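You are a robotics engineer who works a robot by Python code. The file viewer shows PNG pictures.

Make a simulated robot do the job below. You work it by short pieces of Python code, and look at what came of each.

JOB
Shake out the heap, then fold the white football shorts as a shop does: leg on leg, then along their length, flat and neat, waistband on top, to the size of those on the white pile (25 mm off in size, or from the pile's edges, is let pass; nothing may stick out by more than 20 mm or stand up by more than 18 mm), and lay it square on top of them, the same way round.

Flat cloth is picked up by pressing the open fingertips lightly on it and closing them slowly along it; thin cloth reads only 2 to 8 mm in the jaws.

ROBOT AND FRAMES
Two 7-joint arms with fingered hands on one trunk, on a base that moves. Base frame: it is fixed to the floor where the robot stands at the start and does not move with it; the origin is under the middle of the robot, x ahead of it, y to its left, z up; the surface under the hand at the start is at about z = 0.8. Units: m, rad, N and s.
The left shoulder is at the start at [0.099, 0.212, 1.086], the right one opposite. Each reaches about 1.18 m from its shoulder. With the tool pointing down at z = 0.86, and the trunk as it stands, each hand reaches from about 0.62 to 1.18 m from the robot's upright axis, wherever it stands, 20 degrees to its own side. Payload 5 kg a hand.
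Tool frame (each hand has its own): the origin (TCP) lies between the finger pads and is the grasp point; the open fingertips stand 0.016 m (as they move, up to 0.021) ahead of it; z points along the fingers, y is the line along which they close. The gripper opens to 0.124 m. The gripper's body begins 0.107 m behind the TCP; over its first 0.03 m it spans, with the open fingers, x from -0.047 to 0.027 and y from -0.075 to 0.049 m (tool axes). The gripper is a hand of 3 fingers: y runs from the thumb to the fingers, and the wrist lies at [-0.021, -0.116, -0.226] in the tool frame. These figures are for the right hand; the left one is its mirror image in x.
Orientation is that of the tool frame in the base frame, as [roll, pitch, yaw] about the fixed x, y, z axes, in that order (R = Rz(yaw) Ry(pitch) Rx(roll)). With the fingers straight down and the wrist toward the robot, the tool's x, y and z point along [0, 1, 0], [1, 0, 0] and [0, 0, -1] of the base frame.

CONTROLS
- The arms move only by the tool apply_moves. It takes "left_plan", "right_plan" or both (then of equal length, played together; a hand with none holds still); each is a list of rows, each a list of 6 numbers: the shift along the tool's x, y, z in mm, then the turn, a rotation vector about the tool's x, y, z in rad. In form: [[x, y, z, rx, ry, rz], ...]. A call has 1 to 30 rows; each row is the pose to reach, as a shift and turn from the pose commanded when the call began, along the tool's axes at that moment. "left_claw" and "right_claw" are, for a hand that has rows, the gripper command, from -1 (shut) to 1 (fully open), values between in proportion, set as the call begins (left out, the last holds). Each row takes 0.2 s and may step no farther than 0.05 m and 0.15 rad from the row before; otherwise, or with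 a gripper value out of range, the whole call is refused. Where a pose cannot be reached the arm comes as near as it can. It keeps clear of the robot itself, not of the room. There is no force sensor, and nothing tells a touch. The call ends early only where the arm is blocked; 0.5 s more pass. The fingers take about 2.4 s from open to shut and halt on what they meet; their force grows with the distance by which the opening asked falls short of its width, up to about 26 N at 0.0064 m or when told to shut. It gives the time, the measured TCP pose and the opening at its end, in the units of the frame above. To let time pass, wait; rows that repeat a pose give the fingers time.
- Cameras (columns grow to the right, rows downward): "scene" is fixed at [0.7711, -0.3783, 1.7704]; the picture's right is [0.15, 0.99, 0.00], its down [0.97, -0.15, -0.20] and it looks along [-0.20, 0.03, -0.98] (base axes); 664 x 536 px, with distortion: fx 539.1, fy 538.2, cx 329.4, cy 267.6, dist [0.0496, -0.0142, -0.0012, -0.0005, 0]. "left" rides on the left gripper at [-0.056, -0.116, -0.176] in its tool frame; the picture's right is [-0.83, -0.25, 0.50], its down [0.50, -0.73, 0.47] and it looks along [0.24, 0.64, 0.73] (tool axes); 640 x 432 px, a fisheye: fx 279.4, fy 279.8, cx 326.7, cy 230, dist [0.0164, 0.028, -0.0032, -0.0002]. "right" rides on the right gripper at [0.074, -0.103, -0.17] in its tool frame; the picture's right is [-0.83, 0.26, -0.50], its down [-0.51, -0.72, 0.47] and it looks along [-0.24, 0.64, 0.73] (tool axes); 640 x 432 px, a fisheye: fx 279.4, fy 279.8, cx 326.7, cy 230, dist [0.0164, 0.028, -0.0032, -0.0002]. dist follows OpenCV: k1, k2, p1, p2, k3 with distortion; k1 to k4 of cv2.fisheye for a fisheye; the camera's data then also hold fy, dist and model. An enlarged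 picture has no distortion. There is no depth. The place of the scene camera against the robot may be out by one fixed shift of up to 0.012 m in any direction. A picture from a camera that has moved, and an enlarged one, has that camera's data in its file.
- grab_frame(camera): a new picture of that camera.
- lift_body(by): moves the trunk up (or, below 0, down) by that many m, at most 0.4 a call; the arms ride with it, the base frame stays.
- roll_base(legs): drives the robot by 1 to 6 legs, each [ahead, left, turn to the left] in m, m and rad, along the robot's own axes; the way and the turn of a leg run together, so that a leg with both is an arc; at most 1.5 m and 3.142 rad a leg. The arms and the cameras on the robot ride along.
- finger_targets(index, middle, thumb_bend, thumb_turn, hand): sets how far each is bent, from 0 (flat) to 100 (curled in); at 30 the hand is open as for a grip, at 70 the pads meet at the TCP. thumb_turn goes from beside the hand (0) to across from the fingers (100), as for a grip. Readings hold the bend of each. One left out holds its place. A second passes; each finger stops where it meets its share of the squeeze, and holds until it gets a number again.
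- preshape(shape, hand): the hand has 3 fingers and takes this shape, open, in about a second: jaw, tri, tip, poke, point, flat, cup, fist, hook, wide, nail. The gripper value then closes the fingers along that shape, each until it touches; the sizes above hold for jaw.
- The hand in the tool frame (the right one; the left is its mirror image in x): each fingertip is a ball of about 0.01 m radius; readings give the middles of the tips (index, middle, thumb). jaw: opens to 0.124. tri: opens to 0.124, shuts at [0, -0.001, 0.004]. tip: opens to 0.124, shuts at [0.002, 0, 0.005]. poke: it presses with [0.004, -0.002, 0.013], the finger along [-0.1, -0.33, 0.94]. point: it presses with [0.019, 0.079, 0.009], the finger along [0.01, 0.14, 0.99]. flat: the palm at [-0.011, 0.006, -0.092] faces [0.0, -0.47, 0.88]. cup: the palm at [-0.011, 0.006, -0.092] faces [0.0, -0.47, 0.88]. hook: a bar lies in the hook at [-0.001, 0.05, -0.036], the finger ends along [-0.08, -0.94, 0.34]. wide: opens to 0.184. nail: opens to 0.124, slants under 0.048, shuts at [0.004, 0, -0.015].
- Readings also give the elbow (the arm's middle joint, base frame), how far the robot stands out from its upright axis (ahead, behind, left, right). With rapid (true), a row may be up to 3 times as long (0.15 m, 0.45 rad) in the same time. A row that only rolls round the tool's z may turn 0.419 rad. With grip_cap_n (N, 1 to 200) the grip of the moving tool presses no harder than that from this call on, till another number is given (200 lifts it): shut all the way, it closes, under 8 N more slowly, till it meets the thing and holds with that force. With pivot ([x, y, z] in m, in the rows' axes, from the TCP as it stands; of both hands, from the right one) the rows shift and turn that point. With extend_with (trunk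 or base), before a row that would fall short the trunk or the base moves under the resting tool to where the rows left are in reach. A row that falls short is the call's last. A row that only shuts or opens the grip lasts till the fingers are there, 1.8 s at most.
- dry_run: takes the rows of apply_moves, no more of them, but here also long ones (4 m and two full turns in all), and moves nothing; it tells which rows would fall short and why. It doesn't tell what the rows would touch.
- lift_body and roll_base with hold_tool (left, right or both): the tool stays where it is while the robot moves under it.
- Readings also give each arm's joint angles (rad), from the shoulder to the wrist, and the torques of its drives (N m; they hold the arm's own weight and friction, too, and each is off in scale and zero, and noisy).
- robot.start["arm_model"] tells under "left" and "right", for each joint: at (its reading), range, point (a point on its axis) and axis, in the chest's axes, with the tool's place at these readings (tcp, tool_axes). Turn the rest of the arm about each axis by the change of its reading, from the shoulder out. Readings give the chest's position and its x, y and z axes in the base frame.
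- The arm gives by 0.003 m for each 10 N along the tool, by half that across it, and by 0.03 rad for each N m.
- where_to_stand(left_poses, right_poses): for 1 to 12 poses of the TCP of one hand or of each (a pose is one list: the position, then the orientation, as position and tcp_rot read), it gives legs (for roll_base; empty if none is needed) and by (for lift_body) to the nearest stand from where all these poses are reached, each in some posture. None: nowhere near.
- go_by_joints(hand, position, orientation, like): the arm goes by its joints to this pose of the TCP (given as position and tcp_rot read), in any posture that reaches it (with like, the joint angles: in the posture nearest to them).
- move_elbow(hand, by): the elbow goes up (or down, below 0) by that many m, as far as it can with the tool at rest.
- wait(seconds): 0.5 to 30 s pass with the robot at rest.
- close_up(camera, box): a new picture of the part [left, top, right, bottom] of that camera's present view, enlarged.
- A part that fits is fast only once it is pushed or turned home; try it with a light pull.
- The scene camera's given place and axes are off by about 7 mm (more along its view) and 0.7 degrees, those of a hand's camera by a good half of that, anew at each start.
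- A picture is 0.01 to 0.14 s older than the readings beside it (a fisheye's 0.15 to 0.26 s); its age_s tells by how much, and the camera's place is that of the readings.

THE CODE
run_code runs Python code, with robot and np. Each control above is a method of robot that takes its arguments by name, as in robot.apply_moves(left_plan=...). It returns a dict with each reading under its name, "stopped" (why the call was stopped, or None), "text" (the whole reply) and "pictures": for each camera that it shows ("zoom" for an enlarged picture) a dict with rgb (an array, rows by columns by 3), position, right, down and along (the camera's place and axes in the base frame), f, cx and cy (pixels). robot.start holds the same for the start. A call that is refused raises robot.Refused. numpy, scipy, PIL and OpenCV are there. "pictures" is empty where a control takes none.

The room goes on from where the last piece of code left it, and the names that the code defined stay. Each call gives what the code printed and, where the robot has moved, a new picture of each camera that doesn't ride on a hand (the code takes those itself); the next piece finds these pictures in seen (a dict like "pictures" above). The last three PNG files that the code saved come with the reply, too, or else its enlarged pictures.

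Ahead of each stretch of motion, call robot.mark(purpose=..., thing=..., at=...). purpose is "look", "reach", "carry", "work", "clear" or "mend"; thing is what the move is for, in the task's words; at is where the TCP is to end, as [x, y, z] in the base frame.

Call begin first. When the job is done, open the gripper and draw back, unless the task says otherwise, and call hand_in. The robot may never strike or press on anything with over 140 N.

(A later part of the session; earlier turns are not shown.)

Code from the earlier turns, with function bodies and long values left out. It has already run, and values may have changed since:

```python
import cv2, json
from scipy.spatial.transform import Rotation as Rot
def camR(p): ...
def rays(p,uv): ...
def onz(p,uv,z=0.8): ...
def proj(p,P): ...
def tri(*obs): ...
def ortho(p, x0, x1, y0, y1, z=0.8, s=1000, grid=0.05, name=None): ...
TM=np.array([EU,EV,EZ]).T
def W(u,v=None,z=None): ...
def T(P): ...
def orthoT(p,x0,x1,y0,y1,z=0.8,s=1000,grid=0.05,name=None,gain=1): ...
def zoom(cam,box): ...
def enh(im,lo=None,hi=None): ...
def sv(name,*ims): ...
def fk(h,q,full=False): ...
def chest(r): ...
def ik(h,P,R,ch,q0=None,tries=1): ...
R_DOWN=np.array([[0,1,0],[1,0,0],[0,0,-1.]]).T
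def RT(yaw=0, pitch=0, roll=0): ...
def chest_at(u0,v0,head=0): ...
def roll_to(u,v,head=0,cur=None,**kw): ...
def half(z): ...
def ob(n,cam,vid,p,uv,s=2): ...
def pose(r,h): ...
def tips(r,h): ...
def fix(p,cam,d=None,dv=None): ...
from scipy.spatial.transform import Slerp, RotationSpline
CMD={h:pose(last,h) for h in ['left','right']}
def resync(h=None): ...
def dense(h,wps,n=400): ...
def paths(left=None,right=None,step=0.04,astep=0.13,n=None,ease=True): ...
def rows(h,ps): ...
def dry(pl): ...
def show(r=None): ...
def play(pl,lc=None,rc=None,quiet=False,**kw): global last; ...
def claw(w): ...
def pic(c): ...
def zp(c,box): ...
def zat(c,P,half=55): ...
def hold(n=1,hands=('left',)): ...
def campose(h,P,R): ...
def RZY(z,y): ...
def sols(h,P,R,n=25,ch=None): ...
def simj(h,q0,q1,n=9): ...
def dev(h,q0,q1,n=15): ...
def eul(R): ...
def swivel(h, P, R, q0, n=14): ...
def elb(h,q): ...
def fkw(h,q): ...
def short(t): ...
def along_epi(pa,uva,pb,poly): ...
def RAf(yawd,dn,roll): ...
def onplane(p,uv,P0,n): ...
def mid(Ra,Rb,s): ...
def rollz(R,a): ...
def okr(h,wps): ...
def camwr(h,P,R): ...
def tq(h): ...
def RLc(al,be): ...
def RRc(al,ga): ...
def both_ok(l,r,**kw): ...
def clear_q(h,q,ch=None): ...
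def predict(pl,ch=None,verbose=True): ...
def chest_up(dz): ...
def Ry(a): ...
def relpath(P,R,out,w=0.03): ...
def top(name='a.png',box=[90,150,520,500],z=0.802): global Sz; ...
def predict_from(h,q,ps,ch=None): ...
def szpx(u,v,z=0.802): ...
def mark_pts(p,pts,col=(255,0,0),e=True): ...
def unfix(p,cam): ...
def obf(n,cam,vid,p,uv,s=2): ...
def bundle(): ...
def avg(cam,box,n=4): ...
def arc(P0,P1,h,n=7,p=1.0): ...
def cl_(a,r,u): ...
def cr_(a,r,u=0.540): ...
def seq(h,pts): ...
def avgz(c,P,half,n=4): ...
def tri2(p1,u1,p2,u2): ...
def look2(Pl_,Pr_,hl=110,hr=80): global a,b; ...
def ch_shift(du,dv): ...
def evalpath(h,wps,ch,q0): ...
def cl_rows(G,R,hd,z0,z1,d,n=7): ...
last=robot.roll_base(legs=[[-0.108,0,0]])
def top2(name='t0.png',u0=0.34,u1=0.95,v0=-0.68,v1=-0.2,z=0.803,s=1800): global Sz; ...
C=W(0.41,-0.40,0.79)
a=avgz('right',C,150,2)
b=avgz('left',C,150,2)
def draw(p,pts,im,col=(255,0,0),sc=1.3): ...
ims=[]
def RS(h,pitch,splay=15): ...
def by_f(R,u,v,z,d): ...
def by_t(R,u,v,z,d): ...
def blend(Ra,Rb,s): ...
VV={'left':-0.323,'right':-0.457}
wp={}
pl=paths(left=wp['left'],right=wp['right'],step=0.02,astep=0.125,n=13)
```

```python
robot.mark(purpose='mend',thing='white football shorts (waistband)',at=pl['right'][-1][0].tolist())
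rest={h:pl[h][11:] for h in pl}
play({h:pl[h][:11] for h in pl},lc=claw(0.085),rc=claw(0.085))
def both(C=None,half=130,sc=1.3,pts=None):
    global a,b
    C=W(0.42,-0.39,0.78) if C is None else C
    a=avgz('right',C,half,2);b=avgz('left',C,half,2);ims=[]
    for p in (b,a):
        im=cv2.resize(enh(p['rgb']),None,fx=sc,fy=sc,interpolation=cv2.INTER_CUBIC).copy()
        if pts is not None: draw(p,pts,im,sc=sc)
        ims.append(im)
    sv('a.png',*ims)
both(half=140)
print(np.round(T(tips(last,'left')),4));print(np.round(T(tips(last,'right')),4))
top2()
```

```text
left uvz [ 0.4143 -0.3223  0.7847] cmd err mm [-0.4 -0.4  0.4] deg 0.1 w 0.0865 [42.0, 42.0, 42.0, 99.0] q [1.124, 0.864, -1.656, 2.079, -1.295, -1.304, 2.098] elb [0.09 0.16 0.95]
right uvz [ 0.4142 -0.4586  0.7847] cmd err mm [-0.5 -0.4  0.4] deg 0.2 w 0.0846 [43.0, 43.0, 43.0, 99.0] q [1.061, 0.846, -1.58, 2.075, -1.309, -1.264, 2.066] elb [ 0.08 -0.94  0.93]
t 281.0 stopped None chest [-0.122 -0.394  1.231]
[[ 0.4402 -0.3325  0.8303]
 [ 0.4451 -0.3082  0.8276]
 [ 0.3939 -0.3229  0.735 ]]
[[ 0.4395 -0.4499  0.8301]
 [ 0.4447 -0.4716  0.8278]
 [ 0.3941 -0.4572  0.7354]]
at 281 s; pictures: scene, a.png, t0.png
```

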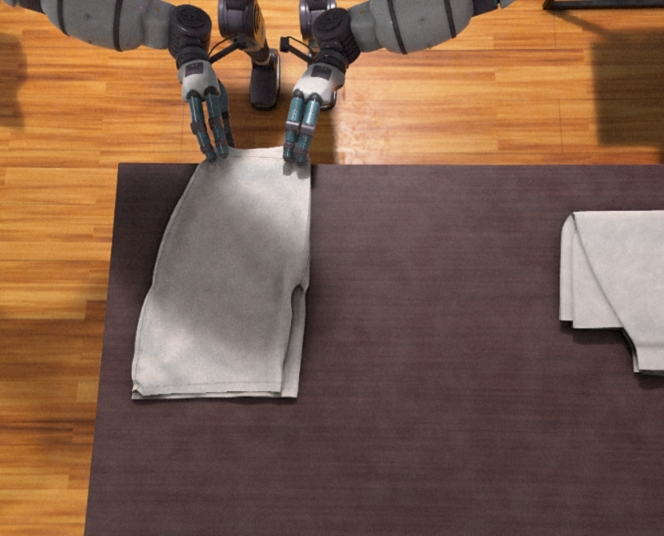

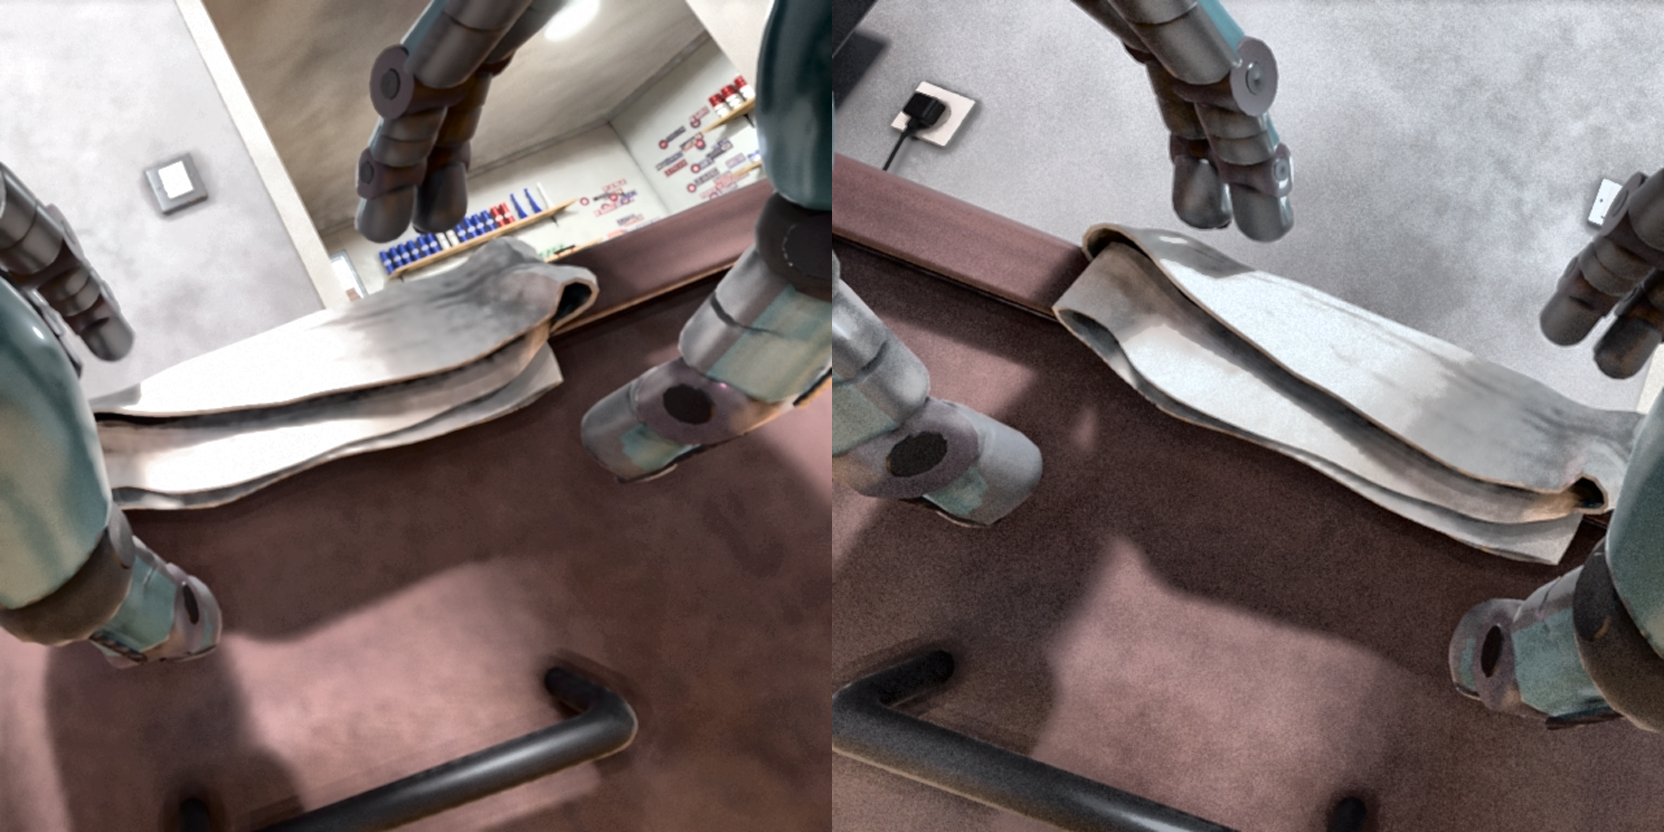

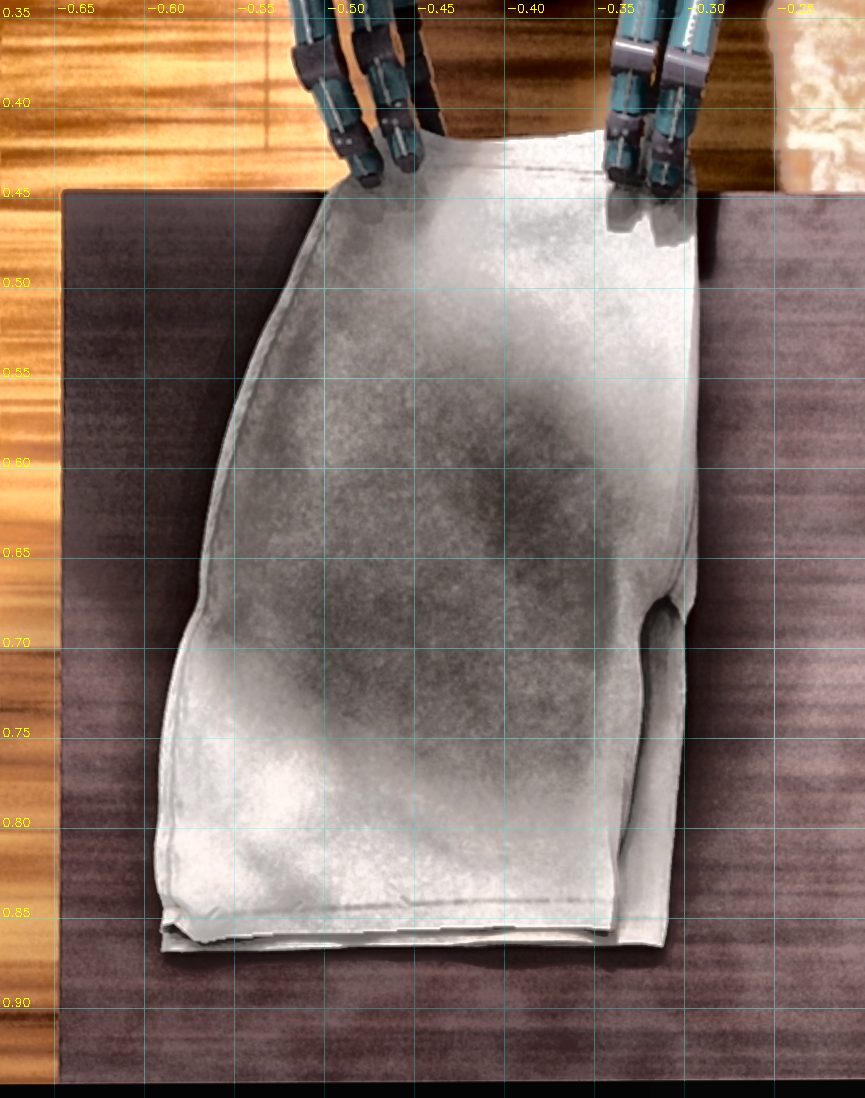

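```python
for l,r in [((562,382),(728,563)),((597,285),(775,495)),((548,345),(748,513)),((175,508),(365,425)),((330,460),(510,485))]:
    print(l,r,tri2(b,np.array(l)/1.3,a,np.array(r)/1.3))
# left end from right camera + known v of the centre fold
def onv(p,uv,v):
    d=T(rays(p,np.array([uv],float))[0]);o=T(p['position']);return np.round(o+d*(v-o[1])/d[1],4)
print('front wrap',onv(a,np.array([225,308])/1.3,-0.298),'back wrap',onv(a,np.array([252,240])/1.3,-0.293))
print('table edge',[onv(a,np.array(x)/1.3,v) for x,v in [((100,200),-0.25)]])
both(half=140,pts=W(np.array([[0.443,v,z] for v in np.arange(-0.6,-0.2,0.01) for z in (0.796,0.77)])))
```

```text
(562, 382) (728, 563) (array([ 0.4398, -0.478 ,  0.7535]), 3.9)
(597, 285) (775, 495) (array([ 0.3995, -0.4754,  0.7791]), 3.0)
(548, 345) (748, 513) (array([ 0.4382, -0.4787,  0.7694]), 0.1)
(175, 508) (365, 425) (array([ 0.4781, -0.3321,  0.7532]), 15.0)
(330, 460) (510, 485) (array([ 0.4594, -0.3964,  0.7522]), 10.6)
front wrap [ 0.4283 -0.298   0.7688] back wrap [ 0.4297 -0.293   0.7917]
table edge [array([ 0.4251, -0.25  ,  0.7852])]
at 281 s; pictures: a.png
```

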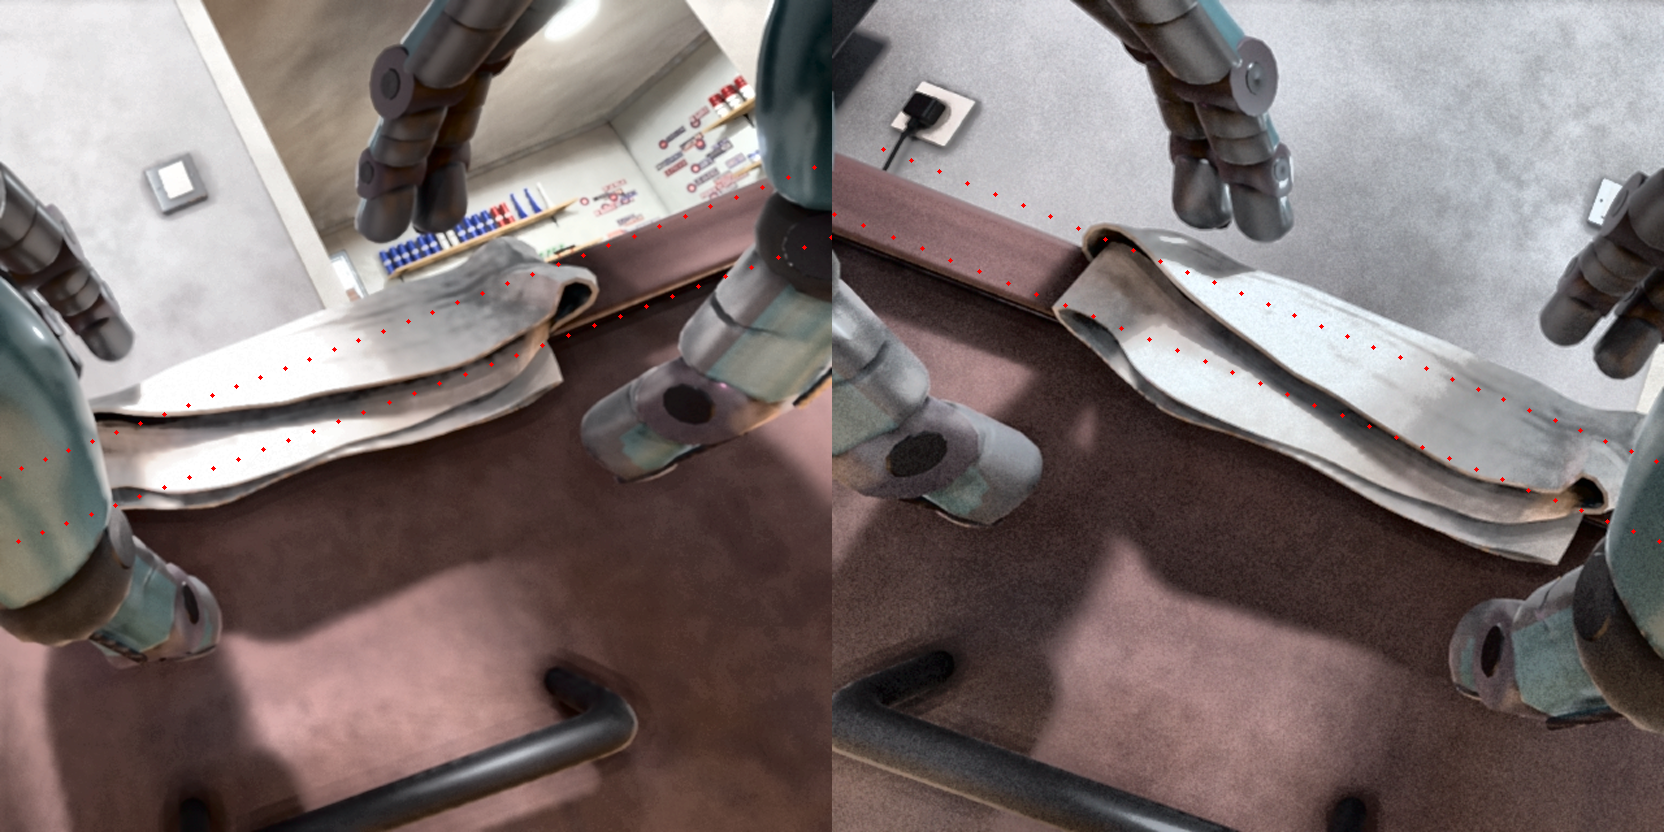

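```python
X,e=tri2(b,np.array([688,403])/1.3,a,np.array([662,648])/1.3)
P,R=pose(last,'right');d=R.T@(W(X)-P);print('disc',X,e,'tool',np.round(d,4),last['right_fingertips'][2])
t=np.array(last['right_fingertips'][2]);print('slant deg',np.degrees(np.arctan2(t[1]-d[1],t[2]-d[2])))
for pt in (80,90,100):
  for h in VV:
    wps=[CMD[h],by_t(RS(h,pt),0.40,VV[h],0.735,0.095),by_t(RS(h,pt),0.455,VV[h],0.74,0.095),by_t(RS(h,pt),0.415,VV[h],0.79,0.06)]
    em,cl,out=evalpath(h,wps,chest(last),last[h+'_joint angles']);print(pt,h,round(em,3),round(cl,3),out[1],out[2],okr(h,wps[1:]))
```

```text
disc [ 0.365  -0.4538  0.7422] 6.0 tool [ 0.0112 -0.0598 -0.0235] [0.0005, -0.0531, 0.0038]
slant deg 13.683588106701562
80 left 0.0 0.144 (np.float64(0.0), [1.15, 0.77, -1.66, 1.84, -1.56, -1.4, 2.24]) (np.float64(0.0), [1.13, 0.83, -1.67, 1.99, -1.57, -1.42, 2.15]) OK
80 right 0.0 0.144 (np.float64(0.0), [1.09, 0.76, -1.59, 1.84, -1.58, -1.35, 2.23]) (np.float64(0.0), [1.07, 0.81, -1.6, 1.98, -1.59, -1.37, 2.14]) OK
90 left 0.0 0.136 (np.float64(0.0), [1.13, 0.73, -1.67, 1.73, -1.72, -1.51, 2.29]) (np.float64(0.0), [1.12, 0.79, -1.68, 1.88, -1.74, -1.51, 2.2]) OK
90 right 0.0 0.136 (np.float64(0.0), [1.08, 0.71, -1.61, 1.73, -1.75, -1.47, 2.28]) (np.float64(0.0), [1.07, 0.77, -1.62, 1.87, -1.76, -1.47, 2.2]) OK
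100 left 0.0 0.121 (np.float64(0.0), [1.13, 0.68, -1.69, 1.61, -1.86, -1.64, 2.32]) (np.float64(0.0), [1.12, 0.74, -1.7, 1.76, -1.89, -1.62, 2.23]) OK
100 right 0.0 0.121 (np.float64(0.0), [1.08, 0.66, -1.62, 1.61, -1.9, -1.59, 2.32]) (np.float64(0.0), [1.07, 0.72, -1.63, 1.75, -1.92, -1.58, 2.23]) OK
at 281 s; pictures: scene
```

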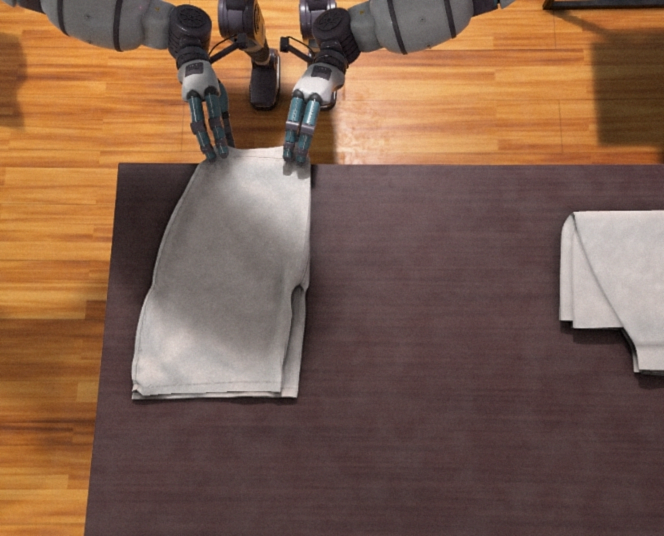

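```python
D=0.098
wp={h:[by_t(RS(h,84),0.398,VV[h],0.733,0.101),by_t(RS(h,97),0.422,VV[h],0.733,D),by_t(RS(h,100),0.451,VV[h],0.738,D)] for h in VV}
pl=paths(left=wp['left'],right=wp['right'],step=0.02,astep=0.125)
dry(pl);c=predict(pl)
if min(c.values())>0.05:
    robot.mark(purpose='reach',thing='white football shorts (waistband)',at=wp['right'][-1][0].tolist())
    play(pl,lc=claw(0.078),rc=claw(0.078))
    print(np.round(T(tips(last,'left')),4));print(np.round(T(tips(last,'right')),4))
    both(W(0.44,-0.39,0.77),130)
```

```text
10 rows: every row is in reach
left fingertips at the last pose, as now bent (base frame): [[0.373, -0.397, 0.838], [0.383, -0.375, 0.839], [0.394, -0.392, 0.735]]
right fingertips at the last pose, as now bent (base frame): [[0.354, -0.512, 0.838], [0.357, -0.535, 0.839], [0.372, -0.524, 0.735]]
left min clearance 0.125 at row 10 ik err 0.000 [ 1.12  0.68 -1.68  1.62 -1.87 -1.64  2.31] elbow [0.12 0.09 0.9 ]
right min clearance 0.125 at row 10 ik err 0.000 [ 1.08  0.67 -1.62  1.61 -1.9  -1.59  2.32] elbow [ 0.11 -0.87  0.89]
left uvz [ 0.4355 -0.322   0.7855] cmd err mm [-3.6  0.1 -0.2] deg 0.4 w 0.0781 [45.0, 45.0, 45.0, 99.0] q [1.115, 0.684, -1.682, 1.625, -1.869, -1.632, 2.309] elb [0.12 0.09 0.9 ]
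right uvz [ 0.4381 -0.4573  0.7864] cmd err mm [-1.1  0.6  0.7] deg 0.1 w 0.0778 [45.0, 45.0, 45.0, 99.0] q [1.073, 0.667, -1.616, 1.614, -1.906, -1.59, 2.314] elb [ 0.11 -0.87  0.89]
t 283.6 stopped None chest [-0.123 -0.394  1.231]
[[ 0.4299 -0.3312  0.8345]
 [ 0.436  -0.3093  0.8354]
 [ 0.4471 -0.3227  0.7377]]
[[ 0.4321 -0.4473  0.8342]
 [ 0.4379 -0.4716  0.836 ]
 [ 0.4514 -0.456   0.7379]]
at 284 s; pictures: scene, a.png
```

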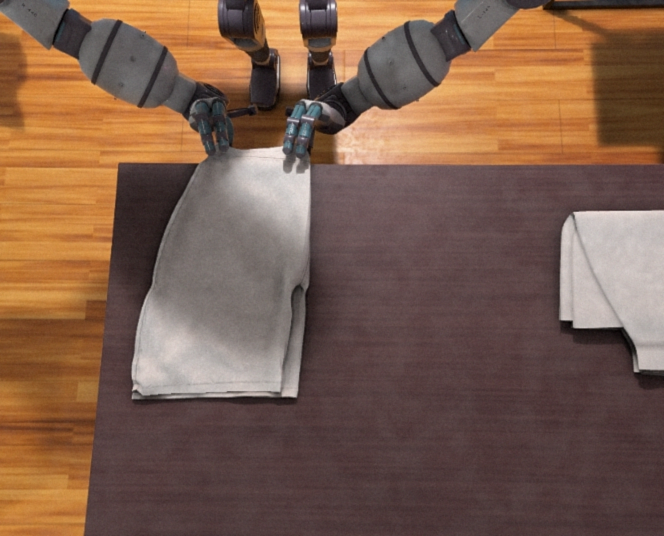

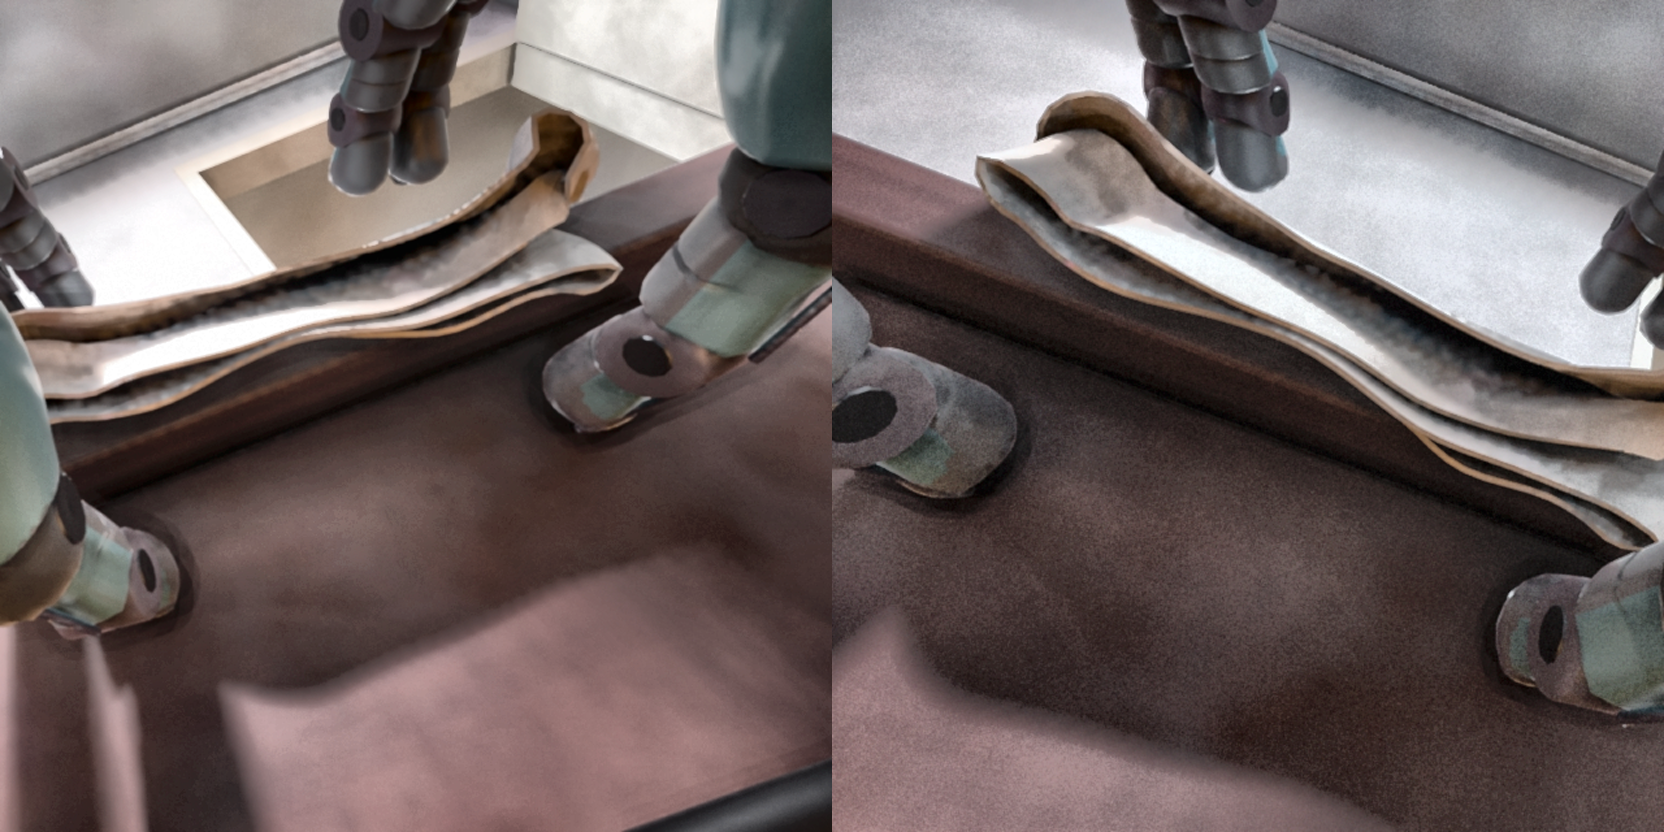

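```python
def edge_pts(p,uvs,vs): return [onv(p,np.array(u)/1.3,v) for u,v in zip(uvs,vs)]
# dense stereo on the lowest edge: polylines in both views
eb=np.array([[48,421],[100,419],[150,412],[190,400],[230,370],[280,349],[330,338],[380,338],[440,333],[480,319],[520,298],[560,292],[600,290],[620,268]])/1.3
ea=np.array([[146,160],[150,188],[170,210],[200,238],[230,263],[270,287],[310,300],[370,312],[430,330],[480,355],[520,385],[570,420],[610,462],[660,483],[720,502],[760,535],[790,551]])/1.3
def densify(e,n=20): return np.vstack([np.linspace(e[i],e[i+1],n) for i in range(len(e)-1)])
EA=densify(ea)
for u in eb:
    r=[tri2(b,u,a,w) for w in EA];k=int(np.argmin([x[1] for x in r]));print(np.round(u*1.3),r[k],np.round(EA[k]*1.3))
ims=[]
for p in (b,a):
    im=cv2.resize(enh(p['rgb']),None,fx=1.3,fy=1.3,interpolation=cv2.INTER_CUBIC).copy()
    draw(p,W(np.array([[0.443,v,0.77] for v in np.arange(-0.6,-0.2,0.01)])),im)
    draw(p,W(np.array([[0.428,v,0.755] for v in np.arange(-0.48,-0.3,0.01)])),im,(0,0,255))
    draw(p,W(np.array([[0.460,v,0.77] for v in np.arange(-0.6,-0.2,0.01)])),im,(0,255,0))
    draw(p,np.vstack([tips(last,'left'),tips(last,'right')]),im,(255,255,0))
    ims.append(im)
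sv('a.png',*ims)
```

```text
[ 48. 421.] (array([ 0.4043, -0.3163,  0.7597]), 1.1) [146. 160.]
[100. 419.] (array([ 0.3956, -0.3293,  0.748 ]), 0.1) [148. 175.]
[150. 412.] (array([ 0.3886, -0.3401,  0.7392]), 0.0) [153. 191.]
[190. 400.] (array([ 0.382 , -0.3479,  0.7331]), 0.0) [157. 196.]
[230. 370.] (array([ 0.3703, -0.355 ,  0.7269]), 0.0) [147. 169.]
[280. 349.] (array([ 0.3629, -0.362 ,  0.7212]), 0.0) [146. 163.]
[330. 338.] (array([ 0.3587, -0.3678,  0.7163]), 0.0) [148. 172.]
[380. 338.] (array([ 0.358 , -0.3733,  0.7126]), 0.0) [166. 205.]
[440. 333.] (array([ 0.3583, -0.3805,  0.7099]), 0.0) [214. 250.]
[480. 319.] (array([ 0.3545, -0.3837,  0.707 ]), 0.0) [214. 250.]
[520. 298.] (array([ 0.3489, -0.3856,  0.7037]), 0.0) [192. 231.]
[560. 292.] (array([ 0.3485, -0.3894,  0.7022]), 0.0) [221. 255.]
[600. 290.] (array([ 0.3752, -0.416 ,  0.7192]), 0.0) [565. 416.]
[620. 268.] (array([ 0.3436, -0.3924,  0.6988]), 0.0) [211. 247.]
at 284 s; pictures: a.png
```

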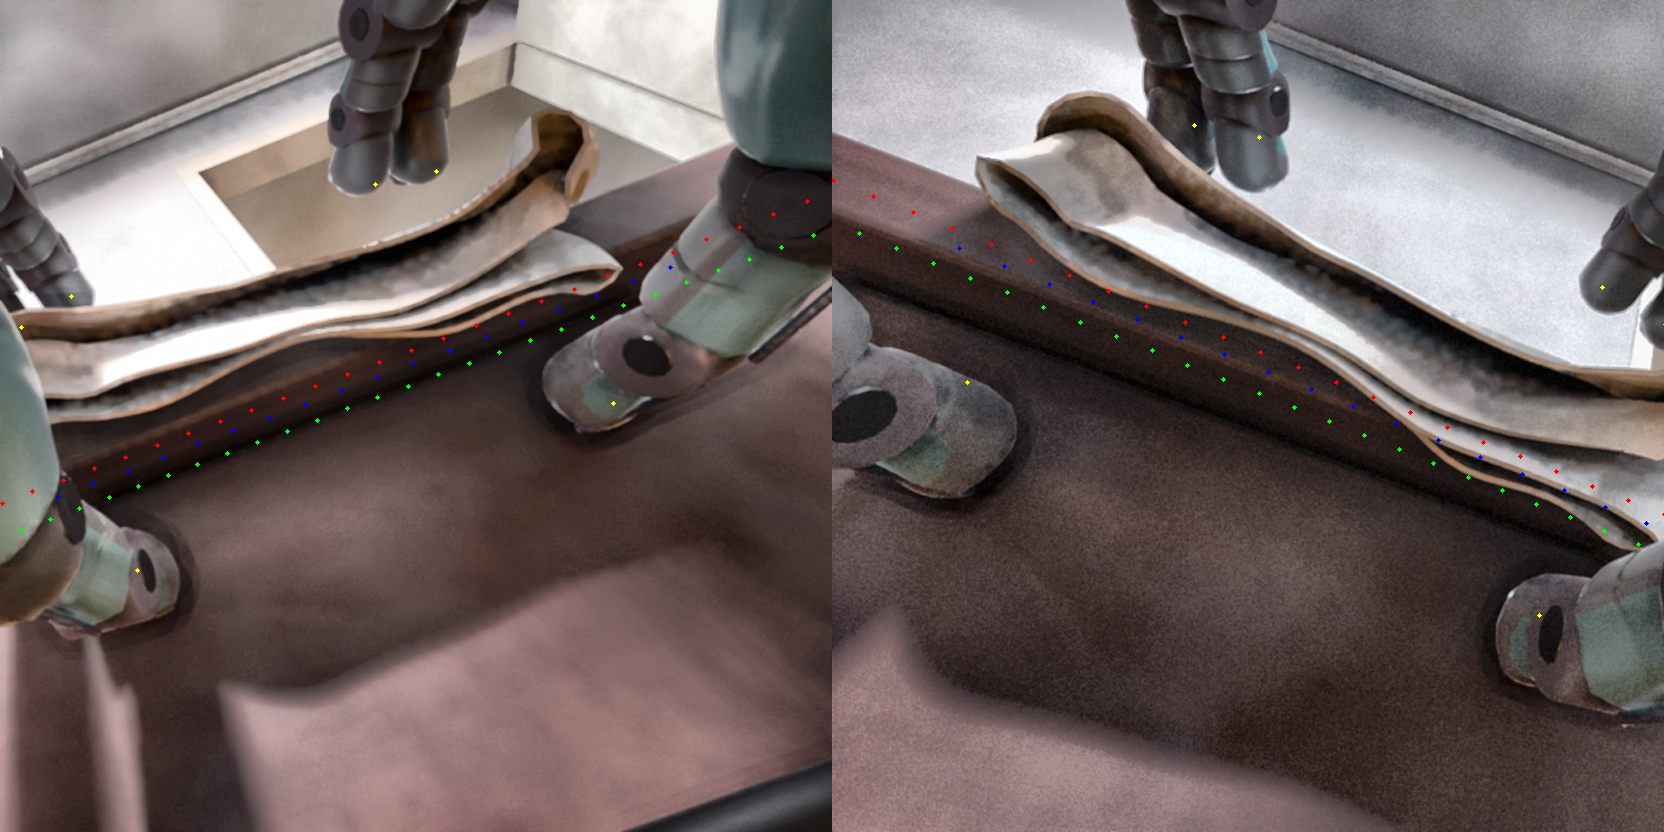

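```python
arc=[(0.445,0.744,100),(0.441,0.751,100),(0.433,0.756,100),(0.425,0.764,99),(0.420,0.774,97),(0.419,0.784,94),(0.421,0.792,90)]
pl={h:[by_t(RS(h,p),u,VV[h],z,D) for u,z,p in arc] for h in VV}
robot.mark(purpose='reach',thing='white football shorts (waistband)',at=pl['right'][-1][0].tolist())
play(pl)
print(np.round(T(tips(last,'left')),4));print(np.round(T(tips(last,'right')),4))
both(W(0.42,-0.39,0.80),140)
```

```text
left uvz [ 0.4167 -0.3225  0.8414] cmd err mm [-1.  -0.4  0.4] deg 0.2 w 0.079 [45.0, 45.0, 45.0, 99.0] q [1.136, 0.805, -1.67, 1.92, -1.719, -1.487, 2.18] elb [0.11 0.14 0.93]
right uvz [ 0.4163 -0.4579  0.841 ] cmd err mm [-1.3 -0.  -0. ] deg 0.2 w 0.0778 [45.0, 45.0, 45.0, 99.0] q [1.07, 0.789, -1.587, 1.916, -1.749, -1.436, 2.178] elb [ 0.09 -0.92  0.92]
t 285.5 stopped None chest [-0.122 -0.394  1.23 ]
[[ 0.4193 -0.3318  0.8907]
 [ 0.4255 -0.3098  0.8905]
 [ 0.4212 -0.3237  0.7919]]
[[ 0.4188 -0.4482  0.8891]
 [ 0.4248 -0.4725  0.8898]
 [ 0.4208 -0.4563  0.7909]]
at 286 s; pictures: scene, a.png
```

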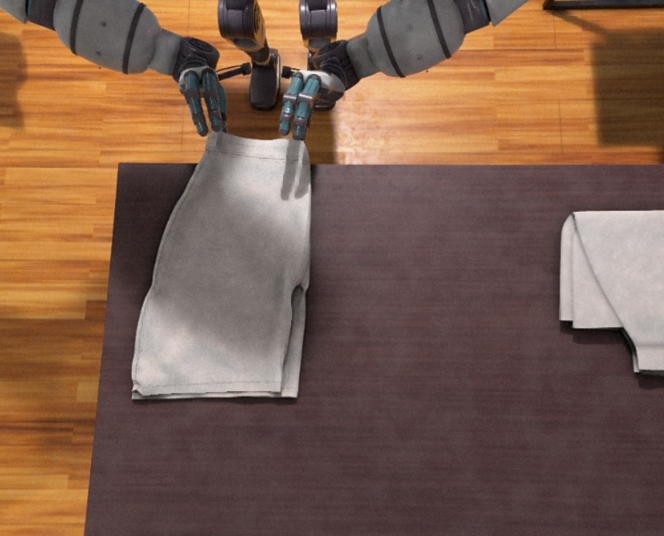

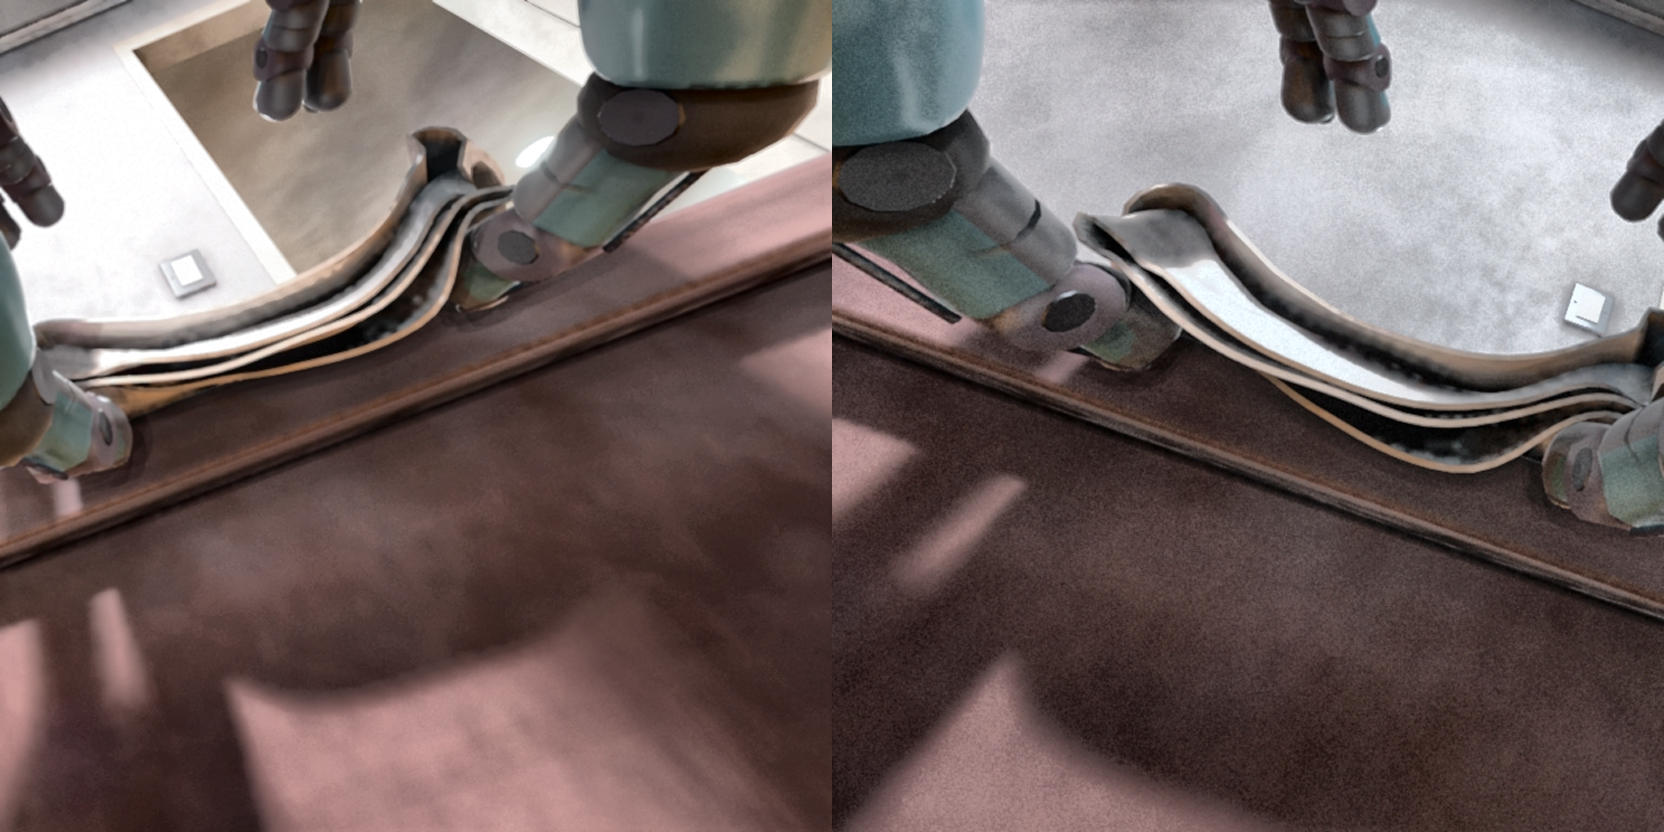

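```python
UU={'left':0.432,'right':0.428};VV2={'left':-0.319,'right':-0.459}
pl={}
for h in VV:
    L=[]
    for i in range(10):
        s=min(1,(i+1)/7);d=max(0.026,D-0.0104*(i+1.5));k=min(1,(i+1)/4)
        L.append(by_t(RS(h,90-10*s),0.421+(UU[h]-0.421)*k,VV[h]+(VV2[h]-VV[h])*k,0.793+0.005*k,d))
    pl[h]=L
robot.mark(purpose='work',thing='white football shorts (waistband)',at=pl['right'][-1][0].tolist())
play(pl,lc=-1,rc=-1);tq('left');tq('right')
both(W(0.42,-0.39,0.81),140)
top2()
```

```text
left uvz [ 0.428  -0.3181  0.8111] cmd err mm [-2.9 -0.  -0.3] deg 0.3 w 0.0102 [68.0, 68.0, 64.0, 100.0] q [1.126, 0.827, -1.655, 1.955, -1.566, -1.4, 2.187] elb [0.1  0.14 0.93]
right uvz [ 0.426  -0.4595  0.8121] cmd err mm [-0.9  0.4  0.7] deg 0.2 w 0.0121 [67.0, 67.0, 65.0, 100.0] q [1.072, 0.805, -1.588, 1.951, -1.593, -1.361, 2.164] elb [ 0.09 -0.93  0.92]
t 288.0 stopped None chest [-0.122 -0.394  1.23 ]
[22.11, 10.62, 14.9, 12.65, -1.78, -1.42, -0.22] [[-0.0085, 0.0109, 0.0068], [0.0151, 0.0138, 0.0046], [-0.0008, -0.0227, 0.004]] [68.0, 68.0, 64.0, 100.0] [ 0.428  -0.3181  0.8111]
[22.32, 9.8, 10.67, 10.41, -1.23, -1.13, 0.45] [[0.0081, 0.0143, 0.0054], [-0.0144, 0.0143, 0.0047], [0.0, -0.0203, 0.0045]] [67.0, 67.0, 65.0, 100.0] [ 0.426  -0.4595  0.8121]
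at 289 s; pictures: scene, a.png, t0.png
```

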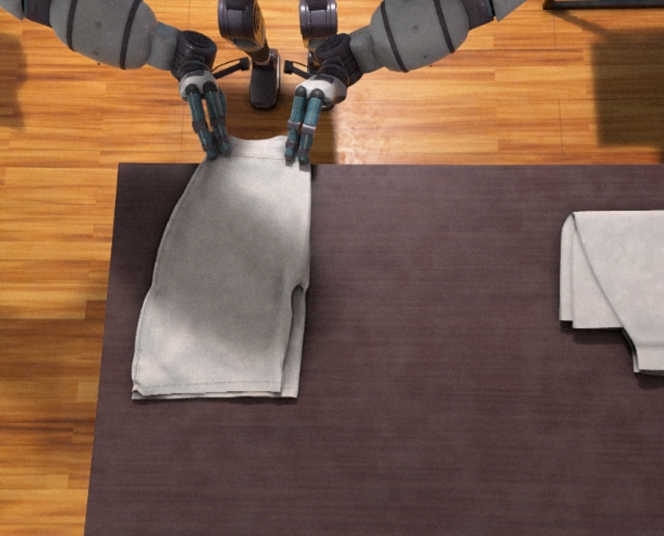

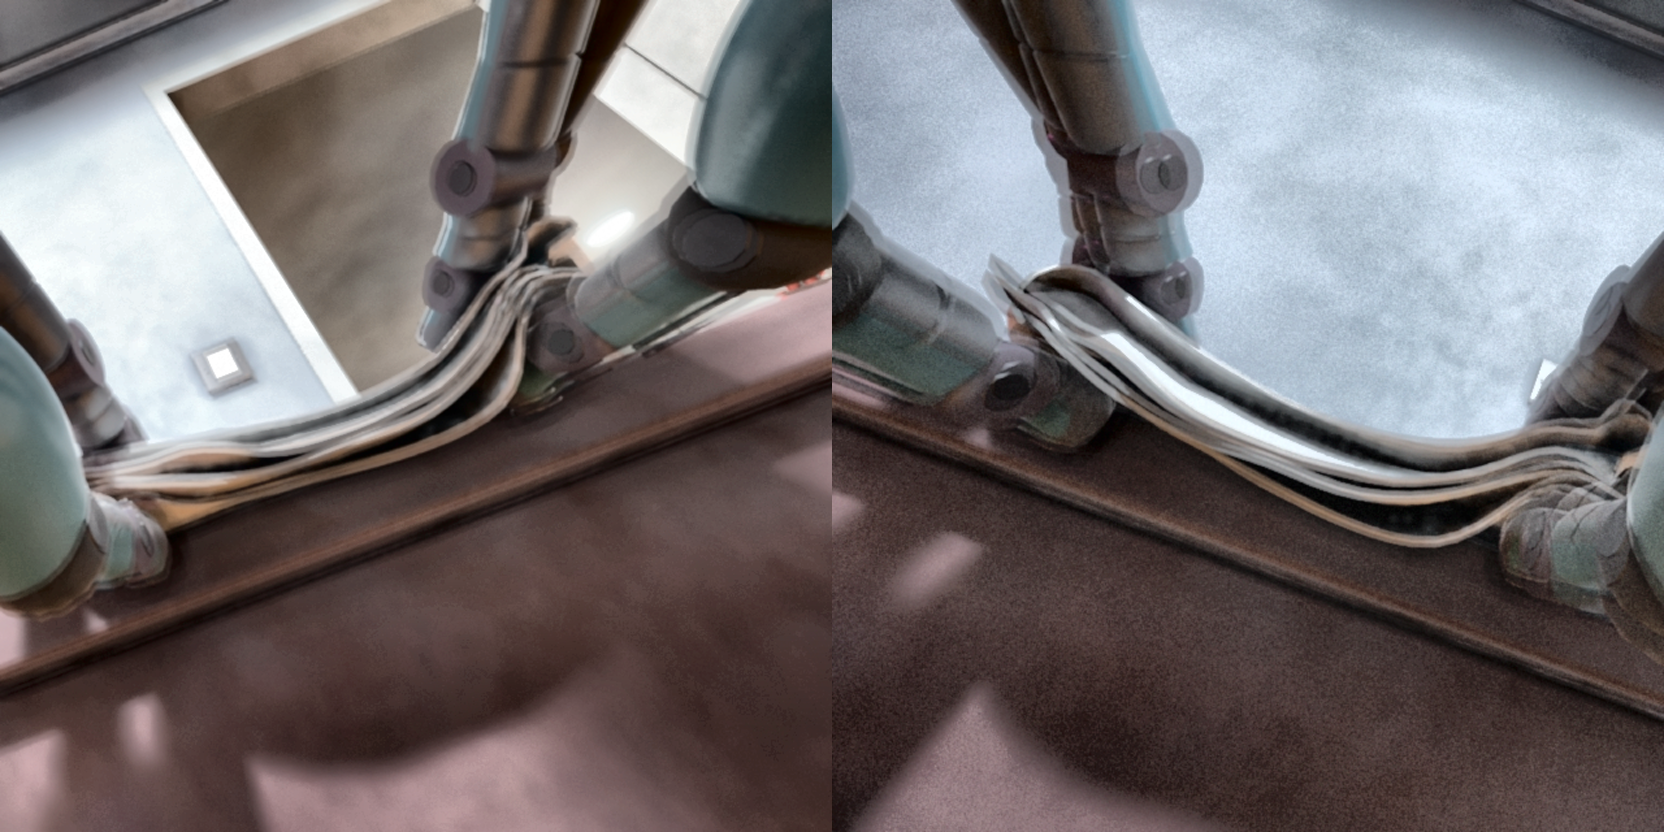

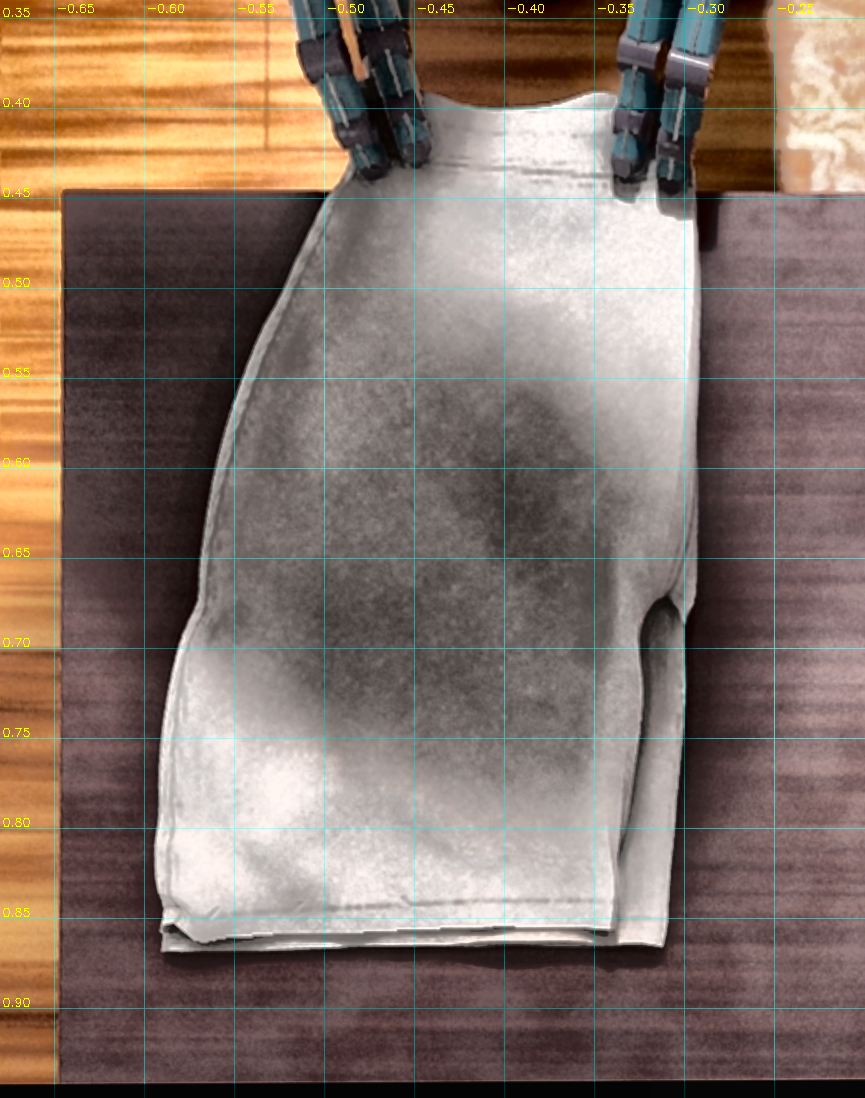

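```python
VH={'left':-0.3185,'right':-0.4595}
def wpts(h,L): return [(W(u,VH[h],z),RS(h,p)) for u,z,p in L]
A=[(0.423,0.835,74),(0.428,0.885,52),(0.44,0.94,27)]
plA=paths(left=wpts('left',A),right=wpts('right',A),step=0.03,astep=0.11)
dry(plA);predict(plA)
for db in (-0.10,):
  for h in VH:
    q=np.array(last[h+'_joint angles'])
    for P,R in plA[h]: e,q=ik(h,P,R,chest(last),q0=q)
    ch=(chest(last)[0]+W(db,0,0),chest(last)[1])
    L=[(0.44+db,0.94,27),(0.35,1.05,0),(0.45,1.04,-8),(0.56,0.99,-15),(0.63,0.90,-22),(0.645,0.83,-25),(0.73,0.83,-5)]
    em,cl,out=evalpath(h,wpts(h,L),ch,q);print(h,round(em,3),round(cl,3))
    for o in out: print('   ',o)
```

```text
11 rows: every row is in reach
left fingertips at the last pose, as now bent (base frame): [[0.385, -0.397, 0.941], [0.393, -0.373, 0.935], [0.369, -0.385, 0.93]]
right fingertips at the last pose, as now bent (base frame): [[0.368, -0.515, 0.94], [0.367, -0.54, 0.935], [0.35, -0.521, 0.93]]
left min clearance 0.183 at row 1 ik err 0.000 [ 1.56  0.98 -1.44  2.46  0.05 -1.27  1.65] elbow [0.16 0.2  1.08]
right min clearance 0.184 at row 1 ik err 0.000 [ 1.49  0.94 -1.37  2.45  0.05 -1.29  1.6 ] elbow [ 0.16 -0.97  1.06]
left 0.0 0.185
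    (np.float64(0.0), [1.88, 0.92, -1.25, 2.3, 1.01, -1.41, 1.44])
    (np.float64(0.0), [1.9, 0.8, -1.25, 1.96, 1.16, -1.37, 1.24])
    (np.float64(0.0), [1.88, 0.63, -1.28, 1.54, 1.25, -1.33, 1.0])
    (np.float64(0.0), [1.83, 0.46, -1.3, 1.15, 1.31, -1.28, 0.78])
    (np.float64(0.0), [1.78, 0.38, -1.31, 0.96, 1.33, -1.24, 0.68])
    (np.float64(0.0), [1.77, 0.37, -1.32, 0.92, 1.14, -0.91, 0.68])
right 0.0 0.183
    (np.float64(0.0), [1.81, 0.87, -1.16, 2.29, 0.99, -1.47, 1.42])
    (np.float64(0.0), [1.84, 0.76, -1.17, 1.95, 1.12, -1.43, 1.22])
    (np.float64(0.0), [1.83, 0.6, -1.2, 1.54, 1.2, -1.38, 0.99])
    (np.float64(0.0), [1.8, 0.43, -1.23, 1.14, 1.25, -1.32, 0.78])
    (np.float64(0.0), [1.75, 0.35, -1.24, 0.95, 1.27, -1.27, 0.67])
    (np.float64(0.0), [1.74, 0.34, -1.25, 0.91, 1.08, -0.94, 0.67])
at 289 s; pictures: scene
```

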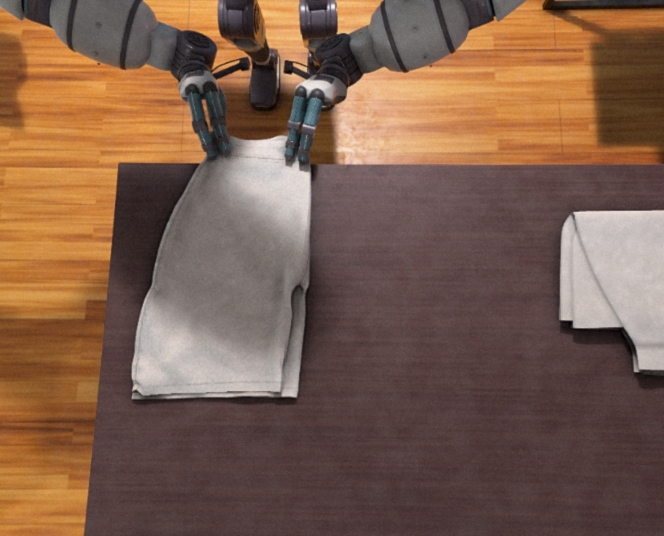

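```python
robot.mark(purpose='work',thing='white football shorts',at=W(0.44,-0.39,0.94).tolist())
play(plA);tq('left');tq('right')
both(W(0.46,-0.39,0.88),190)
top2()
```

```text
left uvz [ 0.4387 -0.3184  0.9401] cmd err mm [-1.3  0.1  0.1] deg 0.3 w 0.0 [70.0, 71.0, 69.0, 100.0] q [1.539, 0.983, -1.429, 2.459, 0.044, -1.269, 1.653] elb [0.15 0.2  1.08]
right uvz [ 0.4391 -0.4594  0.94  ] cmd err mm [-0.9  0.1  0. ] deg 0.3 w 0.0 [69.0, 71.0, 70.0, 100.0] q [1.456, 0.942, -1.34, 2.452, 0.042, -1.285, 1.588] elb [ 0.15 -0.97  1.05]
t 292.0 stopped None chest [-0.122 -0.394  1.231]
[23.81, 6.39, 16.25, 8.59, -2.35, 0.28, -0.15] [[-0.0113, 0.0044, 0.0044], [0.0163, 0.0036, 0.0056], [0.0014, -0.0157, 0.0042]] [70.0, 71.0, 69.0, 100.0] [ 0.4387 -0.3184  0.9401]
[26.5, 7.83, 14.2, 5.64, -1.67, 0.39, 0.44] [[0.0098, 0.0062, 0.0059], [-0.016, 0.005, 0.0045], [-0.0006, -0.0146, 0.0051]] [69.0, 71.0, 70.0, 100.0] [ 0.4391 -0.4594  0.94  ]
at 292 s; pictures: scene, a.png, t0.png
```

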